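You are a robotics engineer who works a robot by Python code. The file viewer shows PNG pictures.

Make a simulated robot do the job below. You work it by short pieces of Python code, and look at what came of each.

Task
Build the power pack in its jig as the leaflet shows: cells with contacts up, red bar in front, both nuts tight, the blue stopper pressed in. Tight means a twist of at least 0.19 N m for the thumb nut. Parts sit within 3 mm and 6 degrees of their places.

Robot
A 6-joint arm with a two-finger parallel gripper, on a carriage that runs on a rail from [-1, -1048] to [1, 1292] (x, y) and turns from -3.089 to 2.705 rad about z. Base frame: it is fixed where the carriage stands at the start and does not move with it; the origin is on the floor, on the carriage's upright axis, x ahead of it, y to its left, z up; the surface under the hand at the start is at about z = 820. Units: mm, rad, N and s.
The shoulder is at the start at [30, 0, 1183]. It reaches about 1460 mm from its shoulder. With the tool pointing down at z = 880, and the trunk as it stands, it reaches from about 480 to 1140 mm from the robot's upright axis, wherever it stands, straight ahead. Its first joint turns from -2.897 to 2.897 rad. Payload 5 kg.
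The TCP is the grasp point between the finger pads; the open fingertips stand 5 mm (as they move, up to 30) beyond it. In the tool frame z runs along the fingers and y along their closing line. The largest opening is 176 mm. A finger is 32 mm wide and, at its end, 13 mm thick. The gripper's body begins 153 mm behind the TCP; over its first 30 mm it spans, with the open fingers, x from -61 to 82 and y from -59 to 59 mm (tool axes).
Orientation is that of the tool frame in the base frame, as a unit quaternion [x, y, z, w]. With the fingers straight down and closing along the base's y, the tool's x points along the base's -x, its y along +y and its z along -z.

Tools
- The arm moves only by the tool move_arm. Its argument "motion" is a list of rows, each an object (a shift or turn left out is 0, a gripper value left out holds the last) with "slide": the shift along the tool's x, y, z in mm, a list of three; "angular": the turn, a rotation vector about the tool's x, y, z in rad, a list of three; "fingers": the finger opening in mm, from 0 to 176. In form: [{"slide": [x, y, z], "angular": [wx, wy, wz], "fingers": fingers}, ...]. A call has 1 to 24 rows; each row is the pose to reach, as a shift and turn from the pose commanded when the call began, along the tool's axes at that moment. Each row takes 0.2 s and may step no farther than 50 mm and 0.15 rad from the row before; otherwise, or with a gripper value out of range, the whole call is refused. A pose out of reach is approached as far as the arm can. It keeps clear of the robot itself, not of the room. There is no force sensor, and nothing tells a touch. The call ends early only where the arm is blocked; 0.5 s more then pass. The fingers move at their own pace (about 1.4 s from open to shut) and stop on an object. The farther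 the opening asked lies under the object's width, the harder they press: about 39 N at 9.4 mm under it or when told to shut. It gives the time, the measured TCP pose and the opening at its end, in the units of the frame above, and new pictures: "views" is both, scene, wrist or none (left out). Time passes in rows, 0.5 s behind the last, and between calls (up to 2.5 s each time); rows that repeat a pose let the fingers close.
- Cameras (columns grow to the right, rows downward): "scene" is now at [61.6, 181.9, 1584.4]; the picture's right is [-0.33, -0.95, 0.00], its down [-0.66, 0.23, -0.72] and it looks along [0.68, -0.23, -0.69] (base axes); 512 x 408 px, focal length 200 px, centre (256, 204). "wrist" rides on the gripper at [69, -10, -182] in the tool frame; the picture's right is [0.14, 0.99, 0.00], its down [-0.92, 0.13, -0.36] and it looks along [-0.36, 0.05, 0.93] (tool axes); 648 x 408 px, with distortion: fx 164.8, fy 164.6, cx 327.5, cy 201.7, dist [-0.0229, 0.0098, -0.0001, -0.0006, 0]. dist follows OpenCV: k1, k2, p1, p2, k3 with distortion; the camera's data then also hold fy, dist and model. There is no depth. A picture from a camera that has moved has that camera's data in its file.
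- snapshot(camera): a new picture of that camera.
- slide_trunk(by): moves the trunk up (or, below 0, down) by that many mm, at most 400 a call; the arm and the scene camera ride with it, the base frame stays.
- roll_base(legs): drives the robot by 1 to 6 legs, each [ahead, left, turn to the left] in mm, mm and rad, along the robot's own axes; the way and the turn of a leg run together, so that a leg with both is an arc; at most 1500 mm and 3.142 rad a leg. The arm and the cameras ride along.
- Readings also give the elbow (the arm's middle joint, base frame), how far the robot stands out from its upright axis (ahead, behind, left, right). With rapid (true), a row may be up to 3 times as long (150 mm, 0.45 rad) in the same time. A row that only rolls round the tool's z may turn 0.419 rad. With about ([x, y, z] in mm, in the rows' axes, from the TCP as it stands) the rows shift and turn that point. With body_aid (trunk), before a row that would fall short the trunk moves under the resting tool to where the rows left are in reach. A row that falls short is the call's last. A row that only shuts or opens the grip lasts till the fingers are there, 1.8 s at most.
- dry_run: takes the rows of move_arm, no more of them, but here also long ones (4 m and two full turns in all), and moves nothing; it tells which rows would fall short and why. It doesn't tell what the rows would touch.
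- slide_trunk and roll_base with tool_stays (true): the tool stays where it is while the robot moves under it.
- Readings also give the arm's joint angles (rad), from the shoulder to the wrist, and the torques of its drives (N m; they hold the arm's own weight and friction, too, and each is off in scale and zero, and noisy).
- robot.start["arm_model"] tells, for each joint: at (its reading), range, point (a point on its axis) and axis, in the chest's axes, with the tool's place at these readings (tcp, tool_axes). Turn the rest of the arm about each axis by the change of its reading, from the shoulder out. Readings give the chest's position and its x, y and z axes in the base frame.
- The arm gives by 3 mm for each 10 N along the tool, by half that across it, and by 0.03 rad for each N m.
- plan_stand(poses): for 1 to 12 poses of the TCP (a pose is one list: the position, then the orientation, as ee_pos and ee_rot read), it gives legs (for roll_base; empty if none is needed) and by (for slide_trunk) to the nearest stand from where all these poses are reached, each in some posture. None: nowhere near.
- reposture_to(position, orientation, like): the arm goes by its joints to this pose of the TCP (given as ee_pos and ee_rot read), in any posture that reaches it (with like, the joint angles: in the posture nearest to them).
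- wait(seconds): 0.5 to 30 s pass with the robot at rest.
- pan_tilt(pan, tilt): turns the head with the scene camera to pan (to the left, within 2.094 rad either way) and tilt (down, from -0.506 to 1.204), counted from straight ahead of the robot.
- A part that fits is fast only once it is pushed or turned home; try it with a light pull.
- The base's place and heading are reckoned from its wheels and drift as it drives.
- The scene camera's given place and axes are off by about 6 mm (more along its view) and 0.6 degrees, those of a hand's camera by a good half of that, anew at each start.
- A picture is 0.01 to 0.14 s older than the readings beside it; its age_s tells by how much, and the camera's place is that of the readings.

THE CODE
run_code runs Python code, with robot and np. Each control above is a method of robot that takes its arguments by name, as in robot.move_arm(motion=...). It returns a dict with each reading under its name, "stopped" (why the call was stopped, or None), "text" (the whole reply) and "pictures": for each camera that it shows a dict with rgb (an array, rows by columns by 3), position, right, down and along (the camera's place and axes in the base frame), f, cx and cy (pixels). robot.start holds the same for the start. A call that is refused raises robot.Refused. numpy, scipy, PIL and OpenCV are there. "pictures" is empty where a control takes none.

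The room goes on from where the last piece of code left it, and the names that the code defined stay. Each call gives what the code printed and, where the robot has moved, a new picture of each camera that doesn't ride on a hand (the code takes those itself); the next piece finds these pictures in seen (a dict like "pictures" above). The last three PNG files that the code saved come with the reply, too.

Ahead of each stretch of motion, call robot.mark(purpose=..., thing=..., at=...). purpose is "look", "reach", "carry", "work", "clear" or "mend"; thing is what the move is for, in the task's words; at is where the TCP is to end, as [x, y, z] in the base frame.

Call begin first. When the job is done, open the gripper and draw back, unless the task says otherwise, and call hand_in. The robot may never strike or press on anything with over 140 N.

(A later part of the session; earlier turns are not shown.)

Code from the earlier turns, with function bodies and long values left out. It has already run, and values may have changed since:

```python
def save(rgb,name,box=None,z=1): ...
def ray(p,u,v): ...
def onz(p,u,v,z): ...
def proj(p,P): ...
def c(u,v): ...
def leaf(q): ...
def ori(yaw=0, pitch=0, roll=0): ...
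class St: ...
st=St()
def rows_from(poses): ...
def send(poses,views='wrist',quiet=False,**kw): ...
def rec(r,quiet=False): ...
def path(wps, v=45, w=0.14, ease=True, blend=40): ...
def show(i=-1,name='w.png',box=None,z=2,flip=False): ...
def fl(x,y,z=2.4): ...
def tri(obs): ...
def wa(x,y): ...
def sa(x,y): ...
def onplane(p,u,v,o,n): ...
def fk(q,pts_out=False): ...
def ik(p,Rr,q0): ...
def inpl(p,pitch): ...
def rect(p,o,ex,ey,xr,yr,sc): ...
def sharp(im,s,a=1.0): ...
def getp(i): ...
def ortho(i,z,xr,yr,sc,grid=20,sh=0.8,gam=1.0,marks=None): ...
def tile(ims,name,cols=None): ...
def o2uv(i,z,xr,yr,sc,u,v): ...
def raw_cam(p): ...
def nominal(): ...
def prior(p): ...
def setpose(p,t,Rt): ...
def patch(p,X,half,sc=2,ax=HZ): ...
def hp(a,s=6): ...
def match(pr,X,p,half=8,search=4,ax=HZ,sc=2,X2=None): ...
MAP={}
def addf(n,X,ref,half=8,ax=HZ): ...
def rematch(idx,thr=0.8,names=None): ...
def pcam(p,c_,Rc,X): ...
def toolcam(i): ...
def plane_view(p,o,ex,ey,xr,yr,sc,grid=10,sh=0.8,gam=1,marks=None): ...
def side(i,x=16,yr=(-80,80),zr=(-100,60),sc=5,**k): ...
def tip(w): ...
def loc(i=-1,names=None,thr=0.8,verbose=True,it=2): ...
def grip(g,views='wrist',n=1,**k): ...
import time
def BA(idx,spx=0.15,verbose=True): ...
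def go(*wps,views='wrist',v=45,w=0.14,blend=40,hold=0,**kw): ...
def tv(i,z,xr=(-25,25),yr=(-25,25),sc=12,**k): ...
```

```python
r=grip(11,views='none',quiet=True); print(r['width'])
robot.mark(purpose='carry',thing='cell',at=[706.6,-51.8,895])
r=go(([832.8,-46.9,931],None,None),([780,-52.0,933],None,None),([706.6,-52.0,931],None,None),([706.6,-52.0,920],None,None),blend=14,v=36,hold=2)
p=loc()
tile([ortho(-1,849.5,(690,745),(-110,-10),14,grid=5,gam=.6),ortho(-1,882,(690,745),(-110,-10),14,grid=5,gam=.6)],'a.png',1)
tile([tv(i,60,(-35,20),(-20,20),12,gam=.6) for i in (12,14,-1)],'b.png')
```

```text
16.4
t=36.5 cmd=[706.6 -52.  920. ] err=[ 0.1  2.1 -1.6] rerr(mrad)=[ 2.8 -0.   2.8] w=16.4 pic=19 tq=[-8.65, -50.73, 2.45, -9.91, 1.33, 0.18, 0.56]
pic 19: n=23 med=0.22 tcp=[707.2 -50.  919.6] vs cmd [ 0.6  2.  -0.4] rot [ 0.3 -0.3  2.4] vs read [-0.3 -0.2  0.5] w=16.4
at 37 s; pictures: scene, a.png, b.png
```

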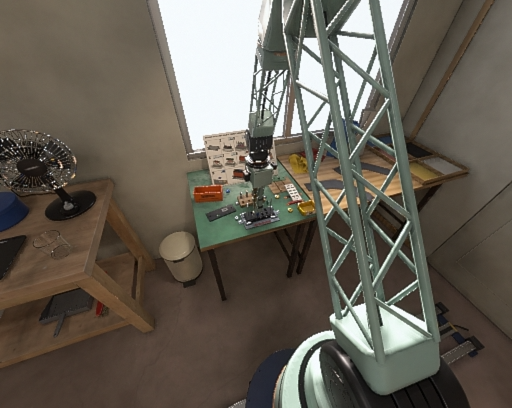

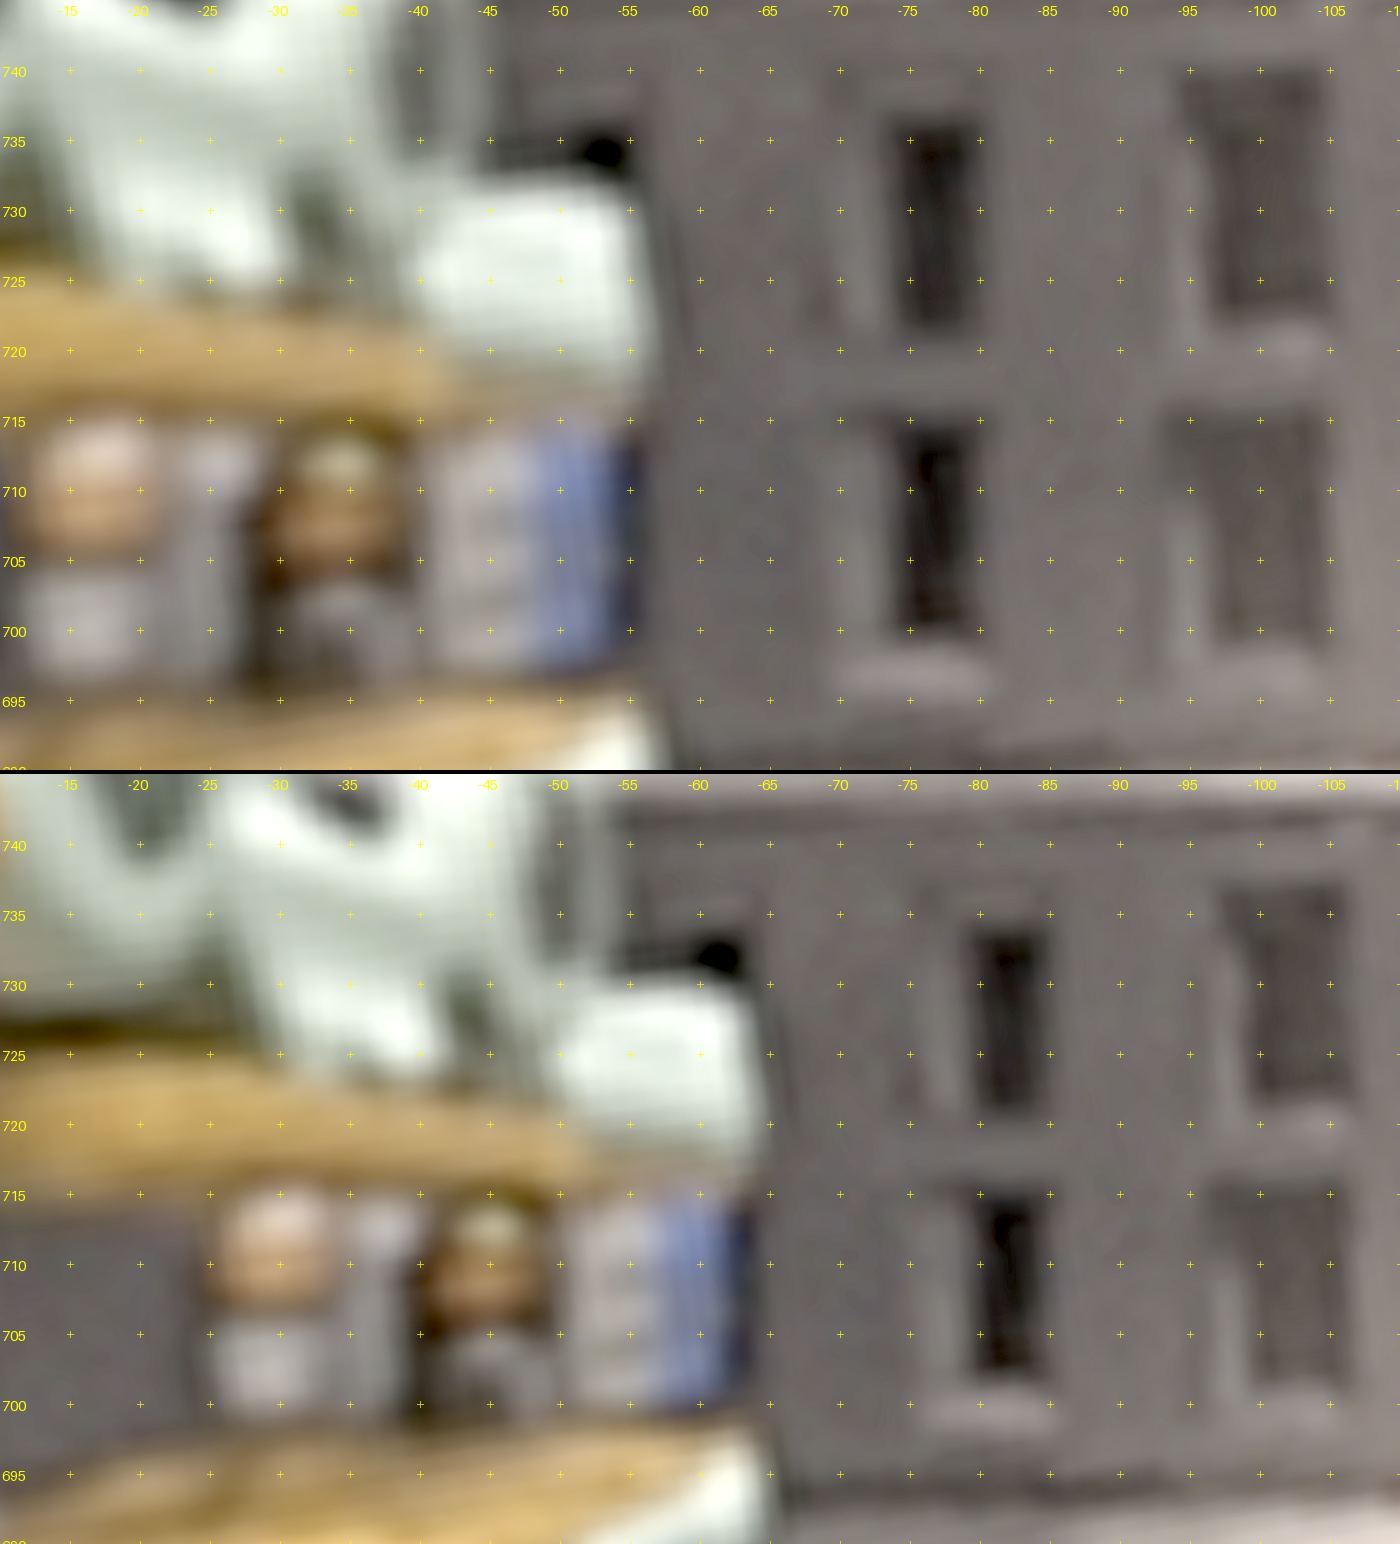

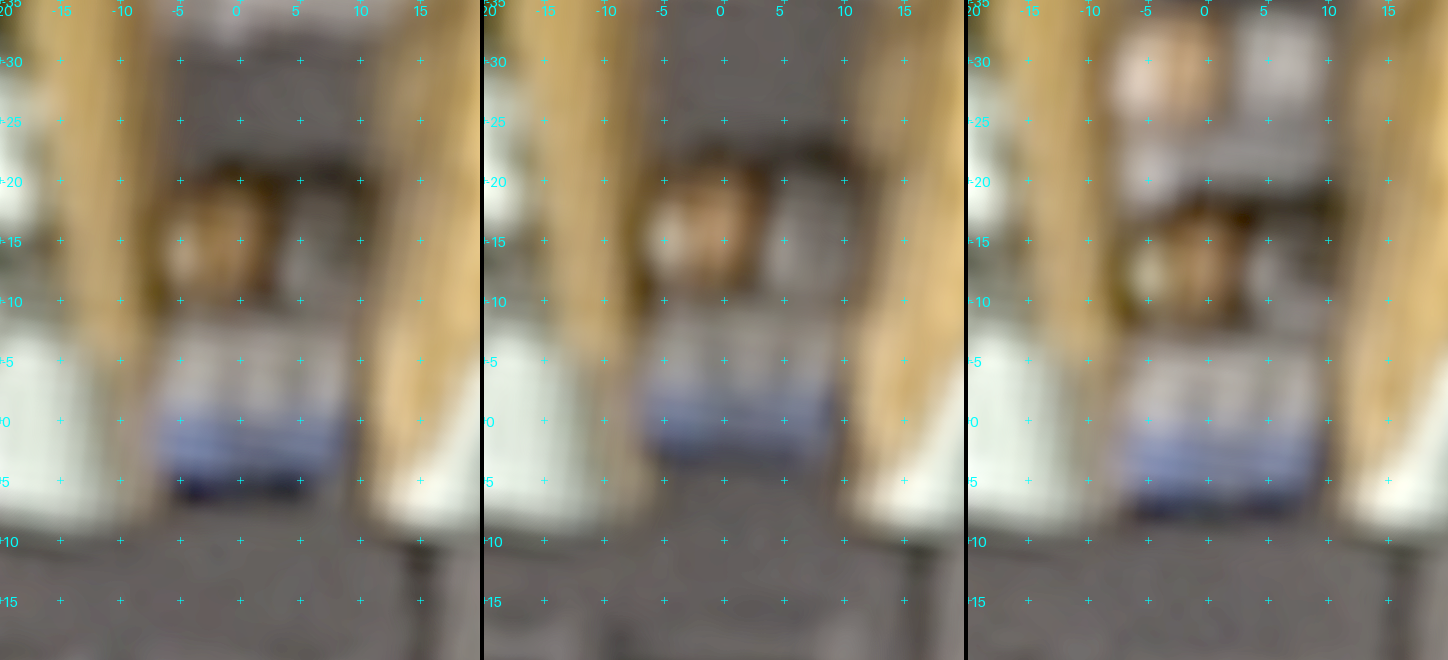

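```python
addf('earRc1',[729.5,-174,823],12,5); addf('earRc2',[706,-174,823],12,5); addf('brR1',[729.5,-144.5,835],12,5); addf('brR2',[706,-144.5,835],12,5)
addf('brBR',[753,-114,835],12,5); addf('brFR',[682,-114,835],12,5); addf('redL2',[753,-240,822],12,8); addf('bkL2',[807,-252,822],12,8)
addf('rackL0',[833,-12.4,840],12,9); addf('woodR',[862,-252,832],12,7); addf('tray',[708,-277,845],12,8); addf('whN',[762,-303,840],0,6)
al=list(range(len(st.pics)))
t0=time.time()
for it in range(2):
    rematch(al); BA(al,verbose=it==1)
print(time.time()-t0)
for n,m in MAP.items():
    if not n.startswith('leaf'):
        e=np.array([np.linalg.norm(proj(st.pics[i],m['X'])[0]-uv) for i,uv in m['obs'].items()]); print(n,m['X'],len(e),'%.2f %.2f'%(np.median(e),e.max()))
```

```text
ext [-0.2 -1.2 -0.5  3.9 -1.1  7. ] +- [0.3 0.3 0.6 0.7 0.8 1. ] tc [  67.6  -10.2 -183.1]
0 39 med 0.11 D [-0.2 -0.1 -1.   0.1  0.2 -1.1] vs cmd [-0.3 -1.2 -0. ] [-3.   2.9 -3.3]
1 15 med 0.07 D [-0.6  0.4  0.3  0.5  0.5  0.8] vs cmd [ 0.6  0.1 -0.3] [-0.2 11.1 -1.7]
2 8 med 0.04 D [ 0.3  0.   0.1  0.6 -0.3 -0.5] vs cmd [-1.3 -0.6  1.3] [ 0.5  2.  -0.7]
3 34 med 0.08 D [ 0.3 -0.3  0.1 -1.  -0.6  0. ] vs cmd [-1.  -0.2  1.6] [-4.  -2.9  0.1]
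4 36 med 0.08 D [ 0.3  0.2  0.6 -0.4 -1.8 -0.5] vs cmd [-0.4 -0.7  0.3] [-2.1 -3.2  0.9]
5 15 med 0.11 D [ 0.7 -0.6  0.4 -1.6  0.8 -0.5] vs cmd [-0.2  1.1 -0.7] [-2.6  0.3 -1.1]
6 8 med 0.09 D [-0.6  0.1 -0.4  0.2  1.2 -1.1] vs cmd [ 0.5 -1.1 -0.2] [-1.2  4.3 -4.4]
7 22 med 0.14 D [ 0.  -0.1 -0.1  1.6  0.9  0. ] vs cmd [ 0.3  0.8 -0.6] [1.8 3.7 2.5]
8 23 med 0.08 D [ 0.4 -0.6  0.6 -0.3 -0.5  0.8] vs cmd [ 0.6  0.7 -0.1] [ 0.4  2.2 -1.4]
9 21 med 0.12 D [-0.1  0.2 -0.  -0.6 -0.8  0.1] vs cmd [-0.9  1.7 -1.5] [-2.  11.1  2.9]
10 16 med 0.10 D [ 0.1 -0.2 -0.1  0.5 -0.6  1.5] vs cmd [0.4 0.9 2.2] [ 1.1 -0.6  2. ]
11 18 med 0.10 D [ 0.3 -0.4 -0.  -0.7 -0.5  0.8] vs cmd [ 0.5  0.9 -0.1] [ 1.2 -2.4  1.9]
12 32 med 0.10 D [-0.8 -0.4 -0.2  0.5 -0.2  0.7] vs cmd [ 0.2 -1.3 -0.4] [ 2.1 -1.3  2. ]
13 27 med 0.10 D [-0.9  0.3  0.   0.3  0.9 -0. ] vs cmd [ 0.8 -0.5  6.8] [-0.8 -3.7  2.3]
14 29 med 0.09 D [1.1 0.3 0.2 0.1 0.6 0.3] vs cmd [ 0.7 -0.2  0.2] [ 2.5 -1.3  2.1]
15 25 med 0.09 D [ 0.3  0.3 -0.4 -1.4 -0.6 -0.6] vs cmd [ 0.8 -0.5  0.2] [ 1.7 -1.4  2.4]
16 21 med 0.09 D [ 0.1  0.  -0.1  0.4  0.6 -0.2] vs cmd [ 0.6  0.4 -0.5] [ 1.9 -1.4  2.1]
17 22 med 0.13 D [-0.1  0.6 -0.6  1.   0.8  0.5] vs cmd [0.5 0.  1. ] [ 3.  -1.9  2.8]
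18 21 med 0.10 D [-0.3  0.7 -0.1 -0.4 -0.9 -0.7] vs cmd [0.7 0.5 0.1] [1.7 0.1 1.8]
19 28 med 0.14 D [-0.3 -0.4  0.7 -0.7  0.2 -0.3] vs cmd [ 0.7  1.8 -0.3] [1.6 0.3 2.1]
16.345458984375
lidL [802.  174.7 829.1] 6 0.15 0.33
lidR [823.1  56.  830.3] 7 0.15 0.75
port [817.4  95.4 834.9] 12 0.12 0.20
led [791.9 136.6 829.4] 8 0.07 0.12
sp1 [740.2  51.4 836.8] 8 0.23 0.79
sp2 [ 797.3 -142.6  837.4] 16 0.08 0.25
nut1 [ 822.  -208.5  833.5] 14 0.10 0.23
pcbL [ 981.9 -196.3  838.1] 8 0.11 0.21
pcbR [ 969.7 -315.8  838.3] 3 0.08 0.12
sock [ 977.6 -235.2  848.7] 3 0.10 0.20
whF [ 881.7 -311.3  841.1] 2 0.06 0.06
bkL [ 806.8 -251.8  821.9] 1 1.27 1.27
wood [ 857.2 -203.4  823.5] 16 0.10 0.35
rackFL [811.7   6.9 840.1] 12 0.14 0.51
rackFR [ 811.6 -133.7  839.6] 8 0.17 0.40
bolt [ 854.8 -146.3  825. ] 12 0.07 0.19
jigBL [763.5  26.7 828. ] 4 0.09 0.16
jigBR [ 762.7 -153.2  827.3] 16 0.28 0.66
jigFL [661.   26.6 827.5] 4 0.09 0.11
txt [668.1 -27.8 828.3] 6 0.09 0.21
txt2 [667.8 -47.  828.9] 9 0.11 0.15
txt3 [667.3 -72.6 828. ] 4 0.14 0.25
txt4 [667.4 -95.6 829.9] 7 0.10 0.34
boltL [855.1  19.4 825.1] 12 0.08 1.66
earL [718.7  39.5 823.5] 3 0.03 0.03
earR [ 716.5 -164.2  823.3] 10 0.04 0.13
rackBL [891.3   6.3 841.3] 6 0.20 2.43
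pcbchip [ 978.3 -257.8  839.5] 2 0.19 0.28
pcbdots [ 981.8 -215.8  839.2] 2 0.12 0.15
wh1 [ 854.9 -310.6  841. ] 2 0.02 0.02
wh2 [ 831.4 -308.6  840.4] 2 0.02 0.02
wh3 [ 807.7 -306.6  839.7] 2 0.06 0.06
slots [704.4 150.8 840.6] 3 0.02 0.04
nut2 [ 700.8 -228.7  833.6] 10 0.16 0.33
redL [ 753.7 -239.6  822.7] 5 0.08 0.17
txt5 [667.7 -98.3 826.9] 9 0.06 0.22
boltR [ 718.2 -166.4  822.7] 11 0.10 0.28
jigFR [ 661.1 -153.8  827.4] 9 0.08 0.23
rackBR [ 890.8 -134.2  840.1] 15 0.11 0.48
bolt2 [ 854.3 -146.4  825.8] 12 0.14 0.38
earRc1 [ 729.7 -174.4  821.1] 14 0.21 0.61
earRc2 [ 706.1 -174.4  821.4] 13 0.12 1.33
brR1 [ 729.7 -143.7  838.4] 10 0.15 0.71
brR2 [ 706.6 -143.8  838.7] 6 0.19 0.59
brBR [ 751.9 -113.4  843.5] 10 0.23 2.00
brFR [ 682.3 -114.   837.2] 9 0.11 0.67
redL2 [ 753.2 -239.9  821.7] 5 0.09 0.11
bkL2 [ 807. -252.  822.] 1 0.21 0.21
rackL0 [833.4 -12.3 838.8] 8 0.10 0.18
woodR [ 862. -252.  832.] 1 0.29 0.29
tray [ 708. -277.  845.] 1 0.40 0.40
whN [ 762. -303.  840.] 1 0.16 0.16
at 37 s; pictures: none, as the robot has not moved
```

```python
def box(c_,sx,sy,z,yaw=0):
    a=np.array([[1,1],[1,-1],[-1,-1],[-1,1],[1,1]])*[sx/2,sy/2]; t=np.radians(yaw); a=a@np.array([[np.cos(t),np.sin(t)],[-np.sin(t),np.cos(t)]])
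    return np.c_[a+np.array(c_[:2]),np.full(5,z)]
def circ(c_,d,z=None):
    t=np.linspace(0,2*np.pi,25); return np.c_[c_[0]+d/2*np.cos(t),c_[1]+d/2*np.sin(t),np.full(25,c_[2] if z is None else z)]
BC=np.array([718.4,-63.6]); ZB=849.5
def slotm(): return [box(BC+[a,b],19,12,ZB) for a in(-12,12) for b in(-36,-12,12,36)]+[box(BC,54,144,ZB)]
tile([ortho(i,ZB,(688,750),(-140,-20),11,grid=10,gam=.6,marks=slotm()) for i in (12,19)],'a.png',1)
tile([ortho(i,ZB,(688,750),(-140,10),10,grid=10,gam=.6,marks=slotm()) for i in (8,9)],'b.png',1)
```

```text
at 37 s; pictures: a.png, b.png
```

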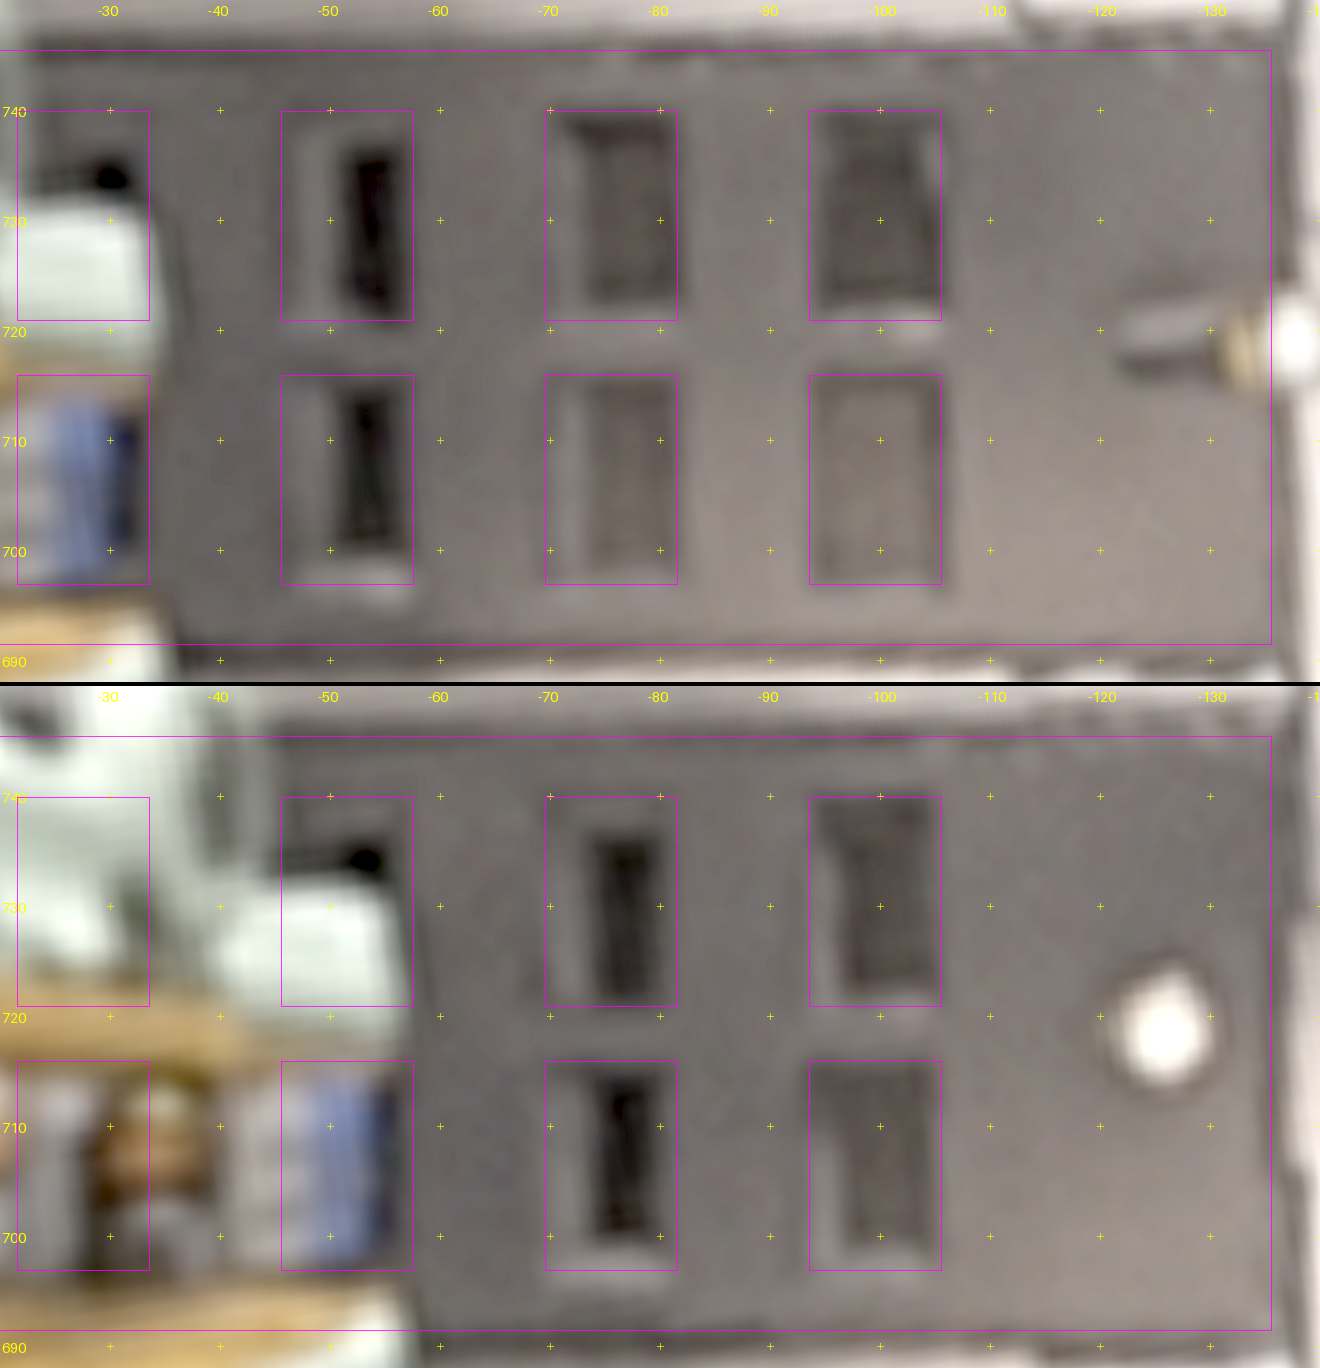

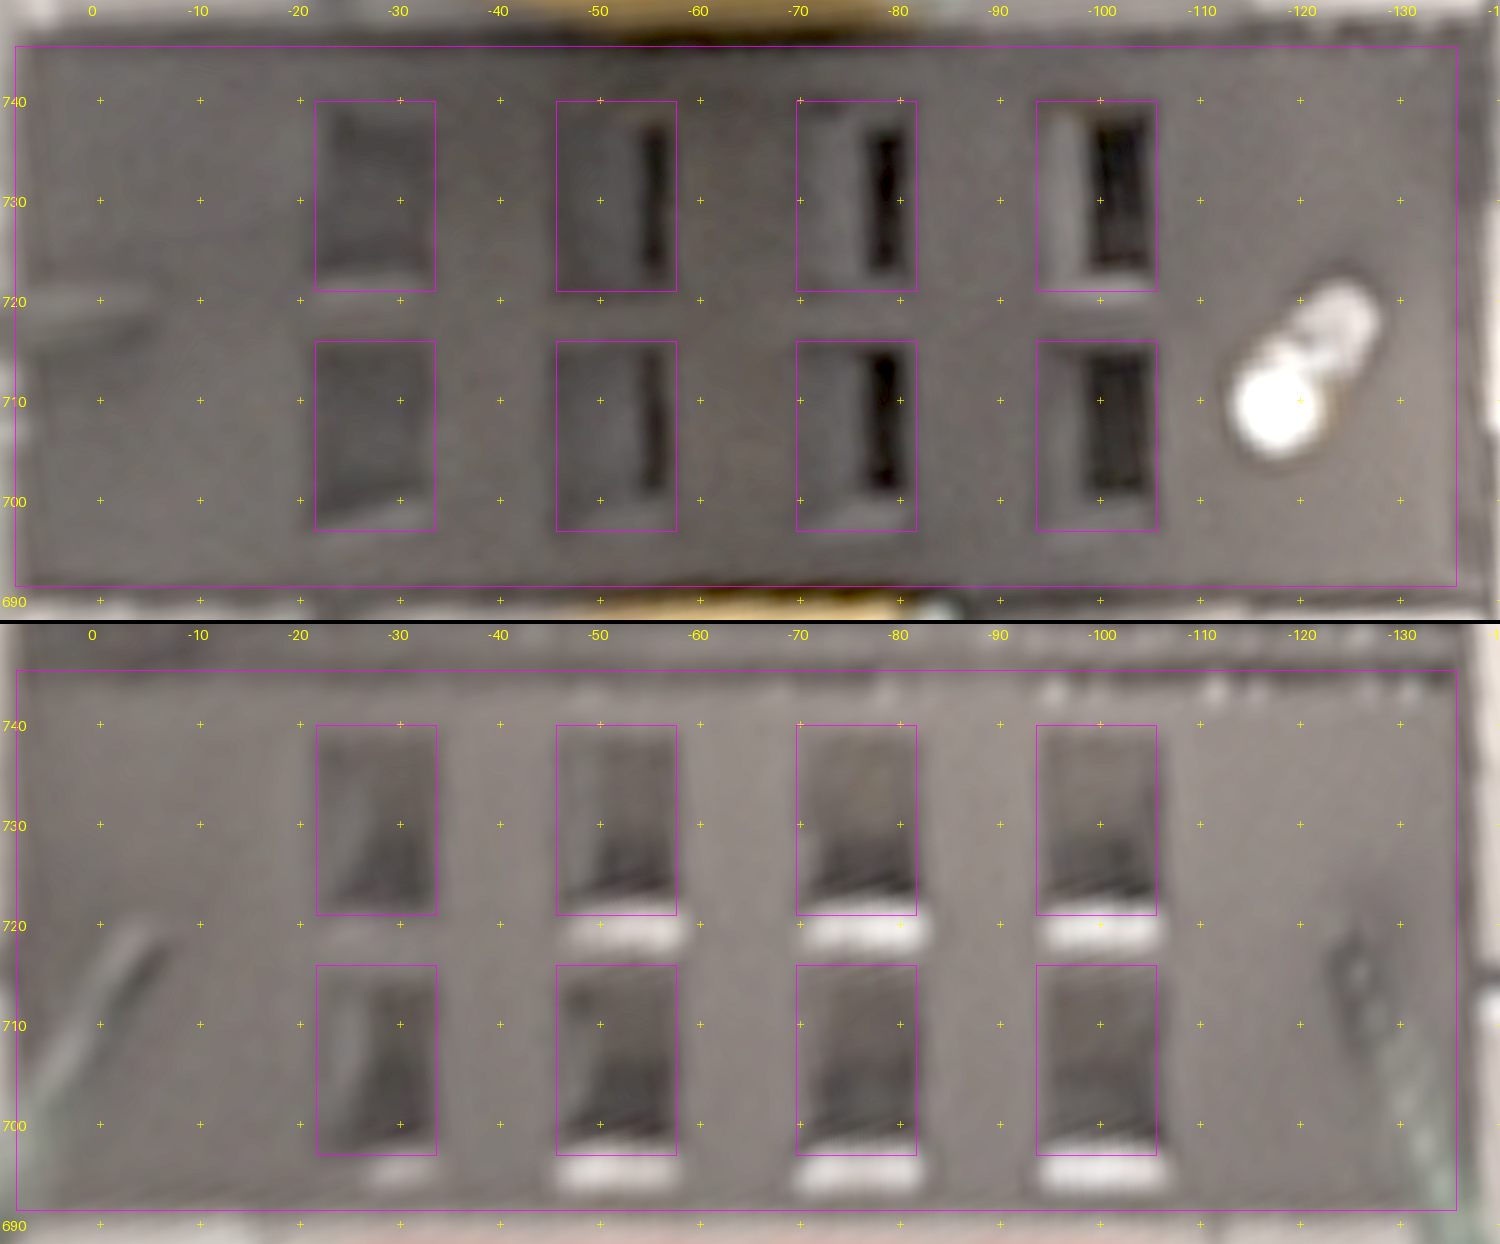

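```python
def down(xy,zs,views='none',quiet=False,Rr=None):
    return send([(np.array([xy[0],xy[1],z]),st.R if Rr is None else Rr,None) for z in zs],views,quiet)
def zerr(): return st.r['ee_pos'][2]-st.p[2]
r=down((706.6,-52.3),(917.5,914.5,911.5,910))
if zerr()<2.5:
    r=down((706.6,-52.3),(905,900,897,896,896),'wrist'); p=loc()
```

```text
t=37.7 cmd=[706.6 -52.3 910. ] err=[ 0.   0.1 -0.9] rerr(mrad)=[ 2.8 -0.   2.8] w=16.4 pic=None tq=[-9.48, -51.61, 1.76, -10.19, 1.23, 0.3, 0.52]
t=38.8 cmd=[706.6 -52.3 896. ] err=[0.7 0.7 0.7] rerr(mrad)=[ 2.8 -0.   2.8] w=16.4 pic=20 tq=[-8.99, -51.71, 1.6, -9.45, 1.21, 0.12, 0.67]
pic 20: n=25 med=0.13 tcp=[707.5 -51.8 896.1] vs cmd [0.9 0.5 0.1] rot [2.7 0.5 2. ] vs read [-0.4  0.2 -0.7] w=16.4
at 39 s; pictures: scene
```

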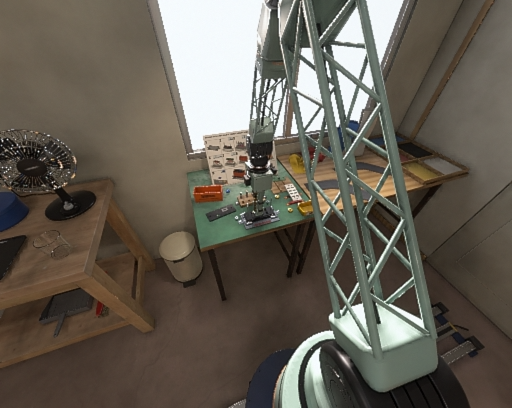

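```python
def cellB(yr,ys):
    robot.mark(purpose='clear',thing='cell',at=[st.p[0],st.p[1],925])
    grip(25,views='none',quiet=True)
    robot.mark(purpose='reach',thing='cell',at=[833,yr,889])
    x0,y0=st.p[:2]
    go(([x0,y0,924],None,None),([760,(y0+yr)/2,924],None,None),([832.6,yr-.5,920],None,None),([832.6,yr-.5,889],None,None),blend=12,v=38)
    loc(); grip(9,views='none',quiet=True); print('held',st.r['width'])
    robot.mark(purpose='carry',thing='cell',at=[706.6,ys,896])
    go(([832.6,yr-.5,931],None,None),([780,ys-.4,933],None,None),([706.5,ys-.4,931],None,None),([706.5,ys-.4,920],None,None),blend=14,v=36,hold=1)
    p=loc(); zb=p['tp'][2]-66
    tile([ortho(-1,ZB,(690,745),(-135,-35),14,grid=5,gam=.6,marks=slotm()),ortho(-1,zb,(695,720),(-135,-35),14,grid=5,gam=.6)],'a.png',1)
    tile([tv(i,60,(-35,20),(-20,20),12,gam=.6) for i in (19,-2,-1)],'b.png')
BC=np.array([718.4,-63.2])
cellB(-80.4,-75.2)
```

```text
t=41.6 cmd=[832.6 -80.9 889. ] err=[-0.1 -0.5  0.9] rerr(mrad)=[ 2.8 -0.   2.8] w=24.3 pic=21 tq=[-9.09, -59.71, 1.75, -12.35, 1.21, 0.12, 0.53]
pic 21: n=26 med=0.28 tcp=[833.9 -80.6 890.2] vs cmd [1.3 0.3 1.2] rot [ 3.8 -0.5  2.8] vs read [ 0.3  0.2 -0.1] w=24.3
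held 16.7
t=44.6 cmd=[706.5 -75.6 920. ] err=[-0.4 -0.3  0.7] rerr(mrad)=[ 2.8 -0.   2.8] w=16.7 pic=22 tq=[-9.67, -50.48, 2.81, -10.37, 1.14, 0.09, 0.6]
pic 22: n=28 med=0.15 tcp=[706.9 -75.4 921.4] vs cmd [0.4 0.2 1.4] rot [ 2.8 -0.8  2.3] vs read [0.5 0.1 0.3] w=16.7
at 45 s; pictures: scene, a.png, b.png
```

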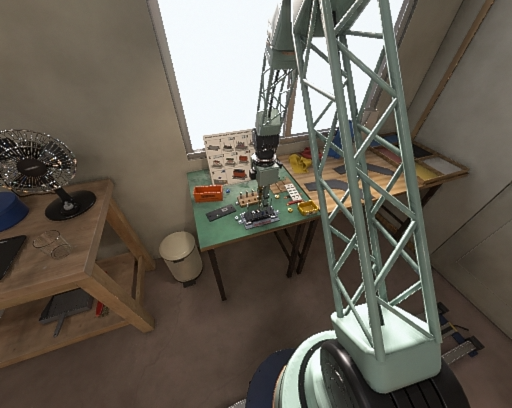

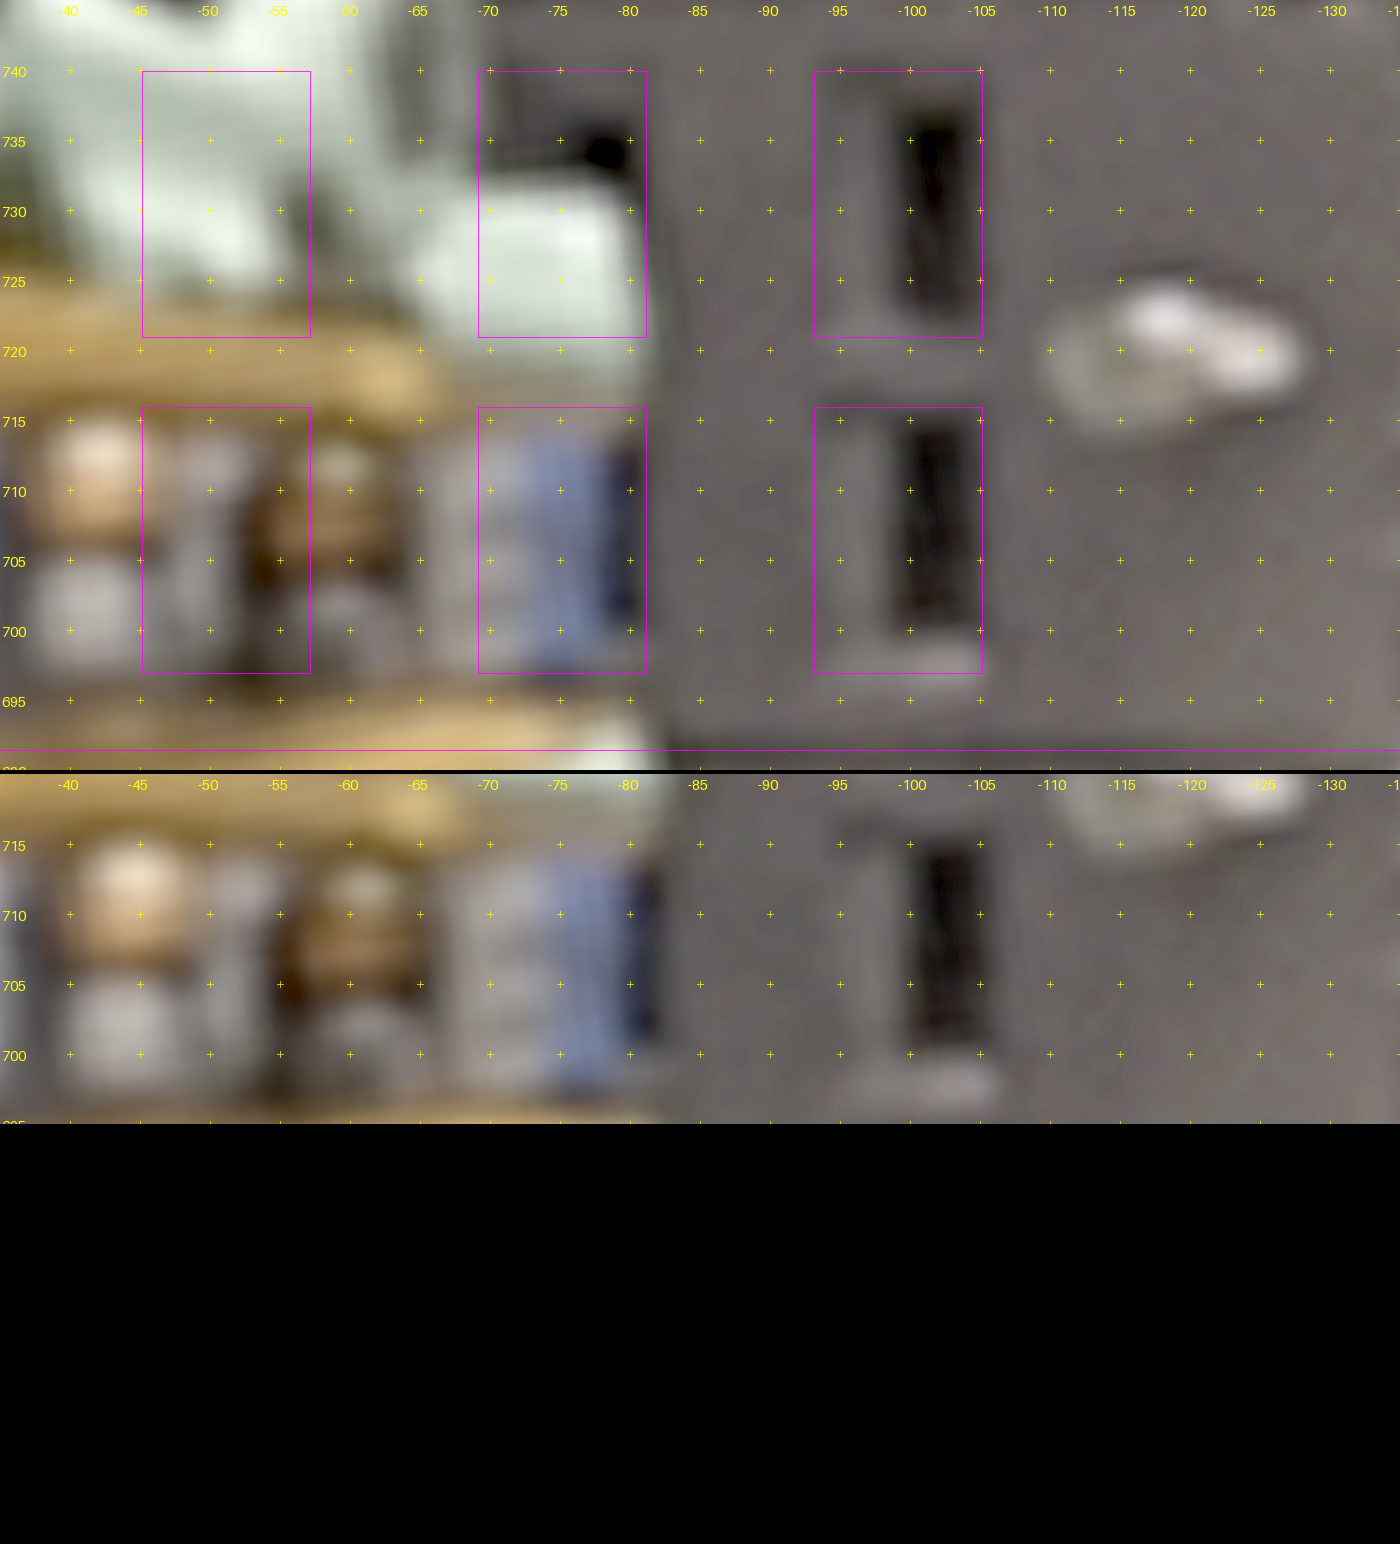

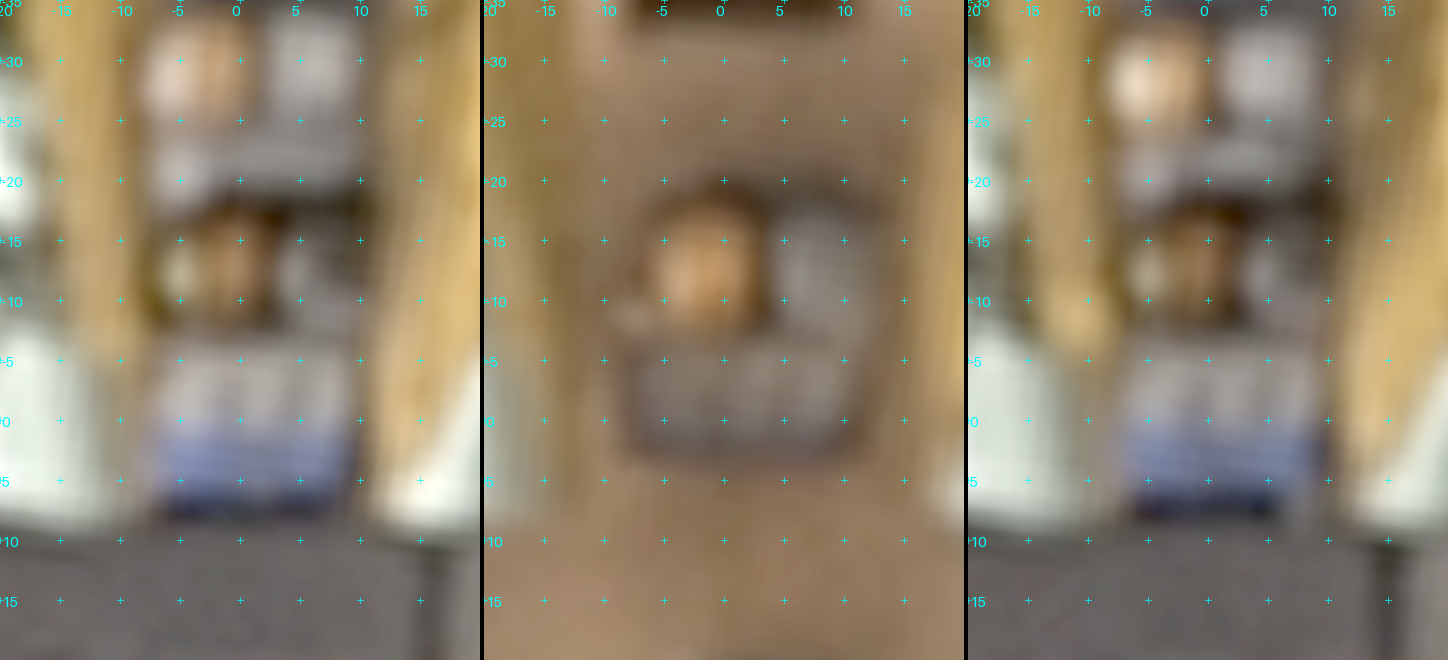

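```python
def insB(x,y):
    down((x,y),(917.5,914.5,911.5,910))
    if zerr()>2.5: print('BLOCKED'); return False
    down((x,y),(905,900,897,896)); return zerr()<3
if insB(706.9,-75.8): cellB(-114.4,-99.2)
```

```text
t=45.6 cmd=[706.9 -75.8 910. ] err=[0.4 0.5 1.7] rerr(mrad)=[ 2.8 -0.   2.8] w=16.7 pic=None tq=[-9.33, -50.92, 1.76, -9.78, 1.25, 0.13, 0.43]
t=46.7 cmd=[706.9 -75.8 896. ] err=[-2.   1.  -0.1] rerr(mrad)=[ 1.4 -1.4  2.8] w=16.7 pic=None tq=[-8.36, -51.25, 1.63, -8.93, 1.3, 0.36, 0.58]
t=49.2 cmd=[ 832.6 -114.9  889. ] err=[ 0.5 -0.6  0.1] rerr(mrad)=[1.4 1.4 2.8] w=24.1 pic=23 tq=[-9.81, -58.53, 2.58, -12.31, 0.96, 0.26, 0.6]
pic 23: n=20 med=0.31 tcp=[ 833.2 -115.2  889.6] vs cmd [ 0.6 -0.3  0.6] rot [2.  3.  2.3] vs read [-0.1 -0.1 -0.1] w=24.1
held 16.4
t=51.6 cmd=[706.5 -99.6 920. ] err=[ 1.3  0.5 -1.1] rerr(mrad)=[1.4 1.4 2.8] w=16.4 pic=24 tq=[-10.74, -50.82, 1.51, -10.15, 1.23, 0.29, 0.69]
pic 24: n=23 med=0.19 tcp=[708.2 -99.2 918.9] vs cmd [ 1.7  0.4 -1.1] rot [2.2 1.3 2.4] vs read [ 0.1 -0.1 -0.3] w=16.4
at 52 s; pictures: scene, a.png, b.png
```

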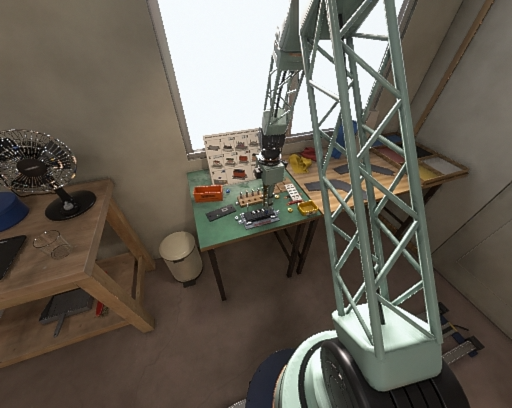

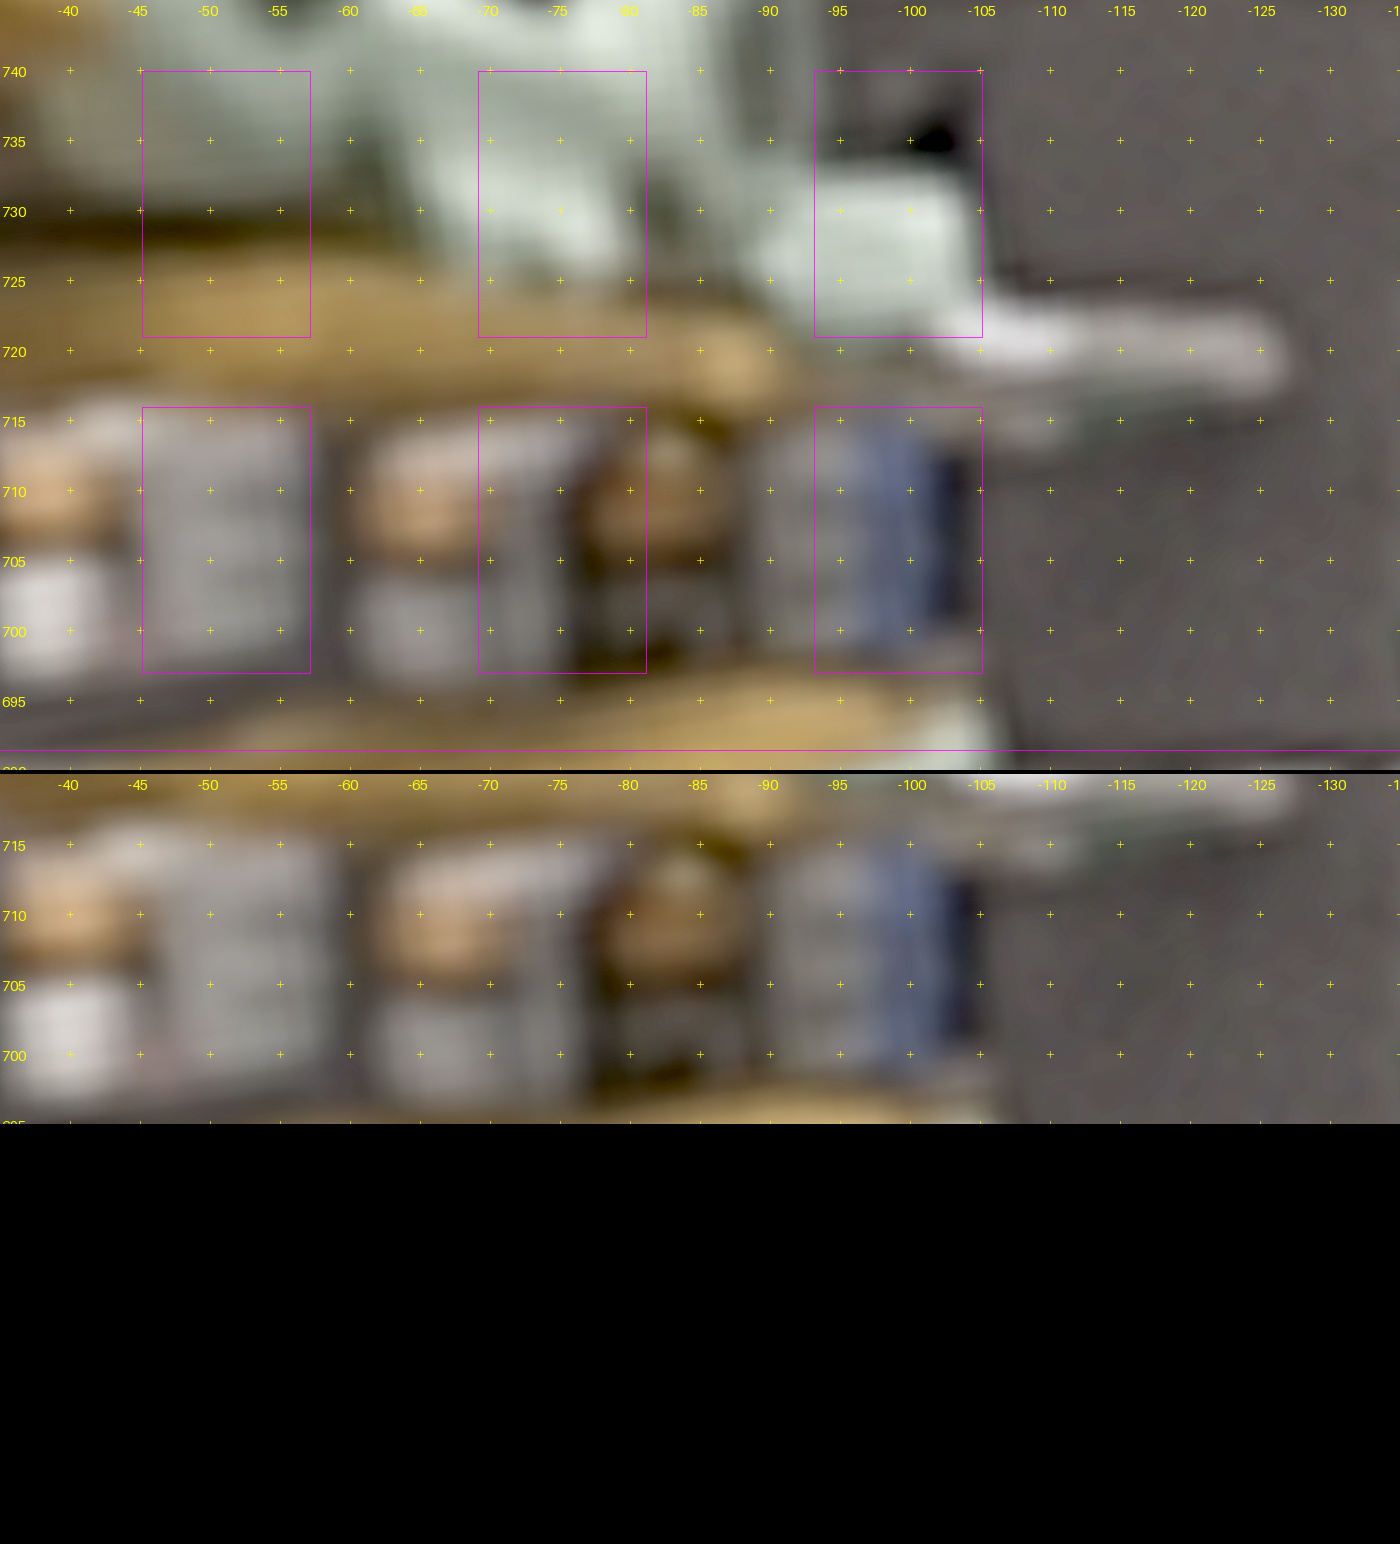

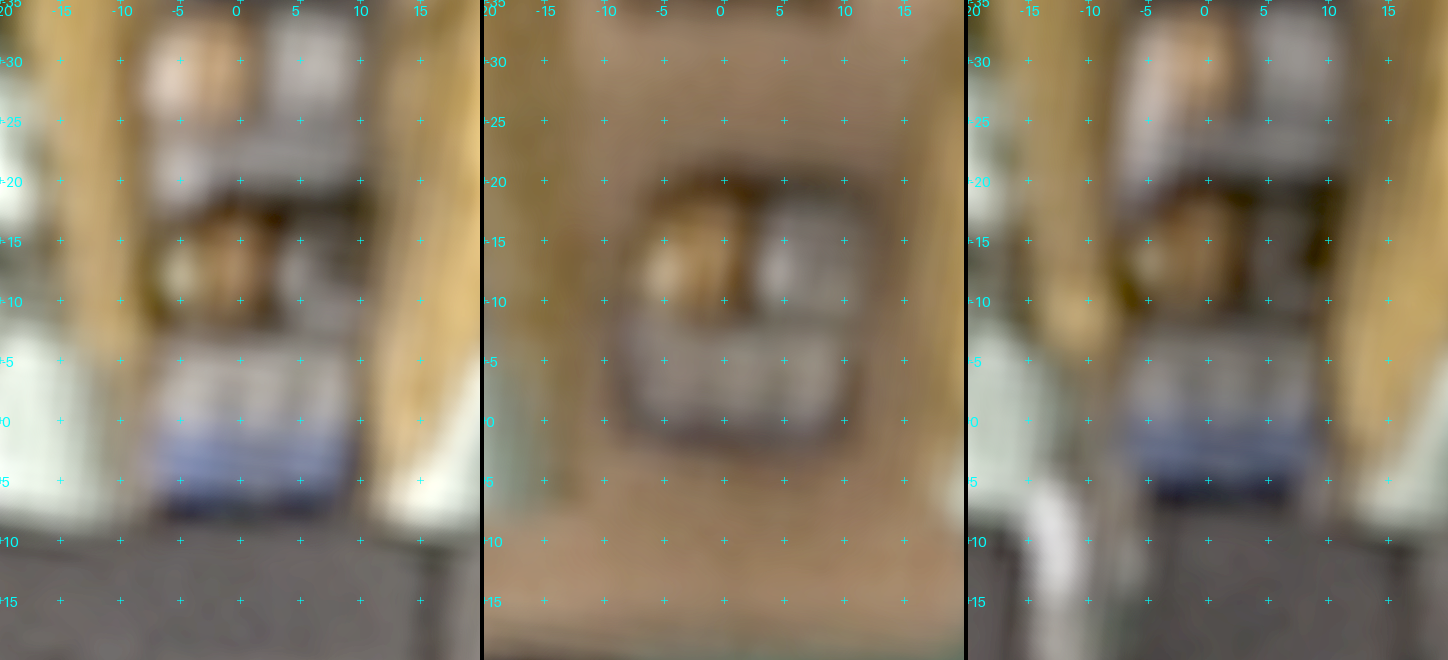

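```python
print(insB(706.3,-100.3))
```

```text
t=52.9 cmd=[ 706.3 -100.3  910. ] err=[ 0.1  0.4 -0.1] rerr(mrad)=[1.4 1.4 2.8] w=16.4 pic=None tq=[-8.85, -51.48, 2.45, -8.93, 1.14, 0.03, 0.52]
t=54.0 cmd=[ 706.3 -100.3  896. ] err=[ 0.1 -0.2 -0.1] rerr(mrad)=[-0.  -0.   2.8] w=16.4 pic=None tq=[-9.17, -52.02, 1.75, -9.32, 1.39, 0.09, 0.5]
True
at 54 s; pictures: scene
```

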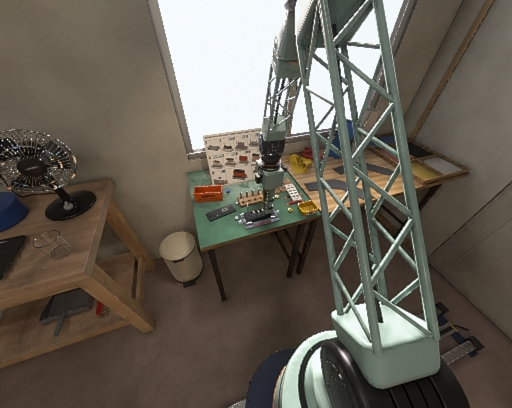

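```python
robot.mark(purpose='clear',thing='cell',at=[st.p[0],st.p[1],925])
grip(25,views='none',quiet=True)
robot.mark(purpose='reach',thing='cell',at=[884,-114.4,890])
x0,y0=st.p[:2]
go(([x0,y0,925],None,None),([765,-99,925],None,None),([883.6,-114.8,922],ori(0),21),([883.6,-114.8,890],None,None),blend=12,v=38)
p=loc()
tile([ortho(-1,874,(850,905),(-150,-60),12,grid=5),ortho(-1,882,(690,750),(-140,0),8,grid=10,gam=.7,marks=slotm())],'a.png',1)
```

```text
t=58.2 cmd=[ 883.6 -114.8  890. ] err=[ 1.2  0.7 -0.1] rerr(mrad)=[-2. -2.  6.] w=20.7 pic=25 tq=[-10.14, -62.31, 1.45, -13.74, 1.23, 0.12, 0.56]
pic 25: n=25 med=0.18 tcp=[ 883.9 -114.6  890.9] vs cmd [0.3 0.2 0.9] rot [-1.4 -1.7  3.6] vs read [-0.  -1.   0.1] w=20.7
at 58 s; pictures: scene, a.png
```

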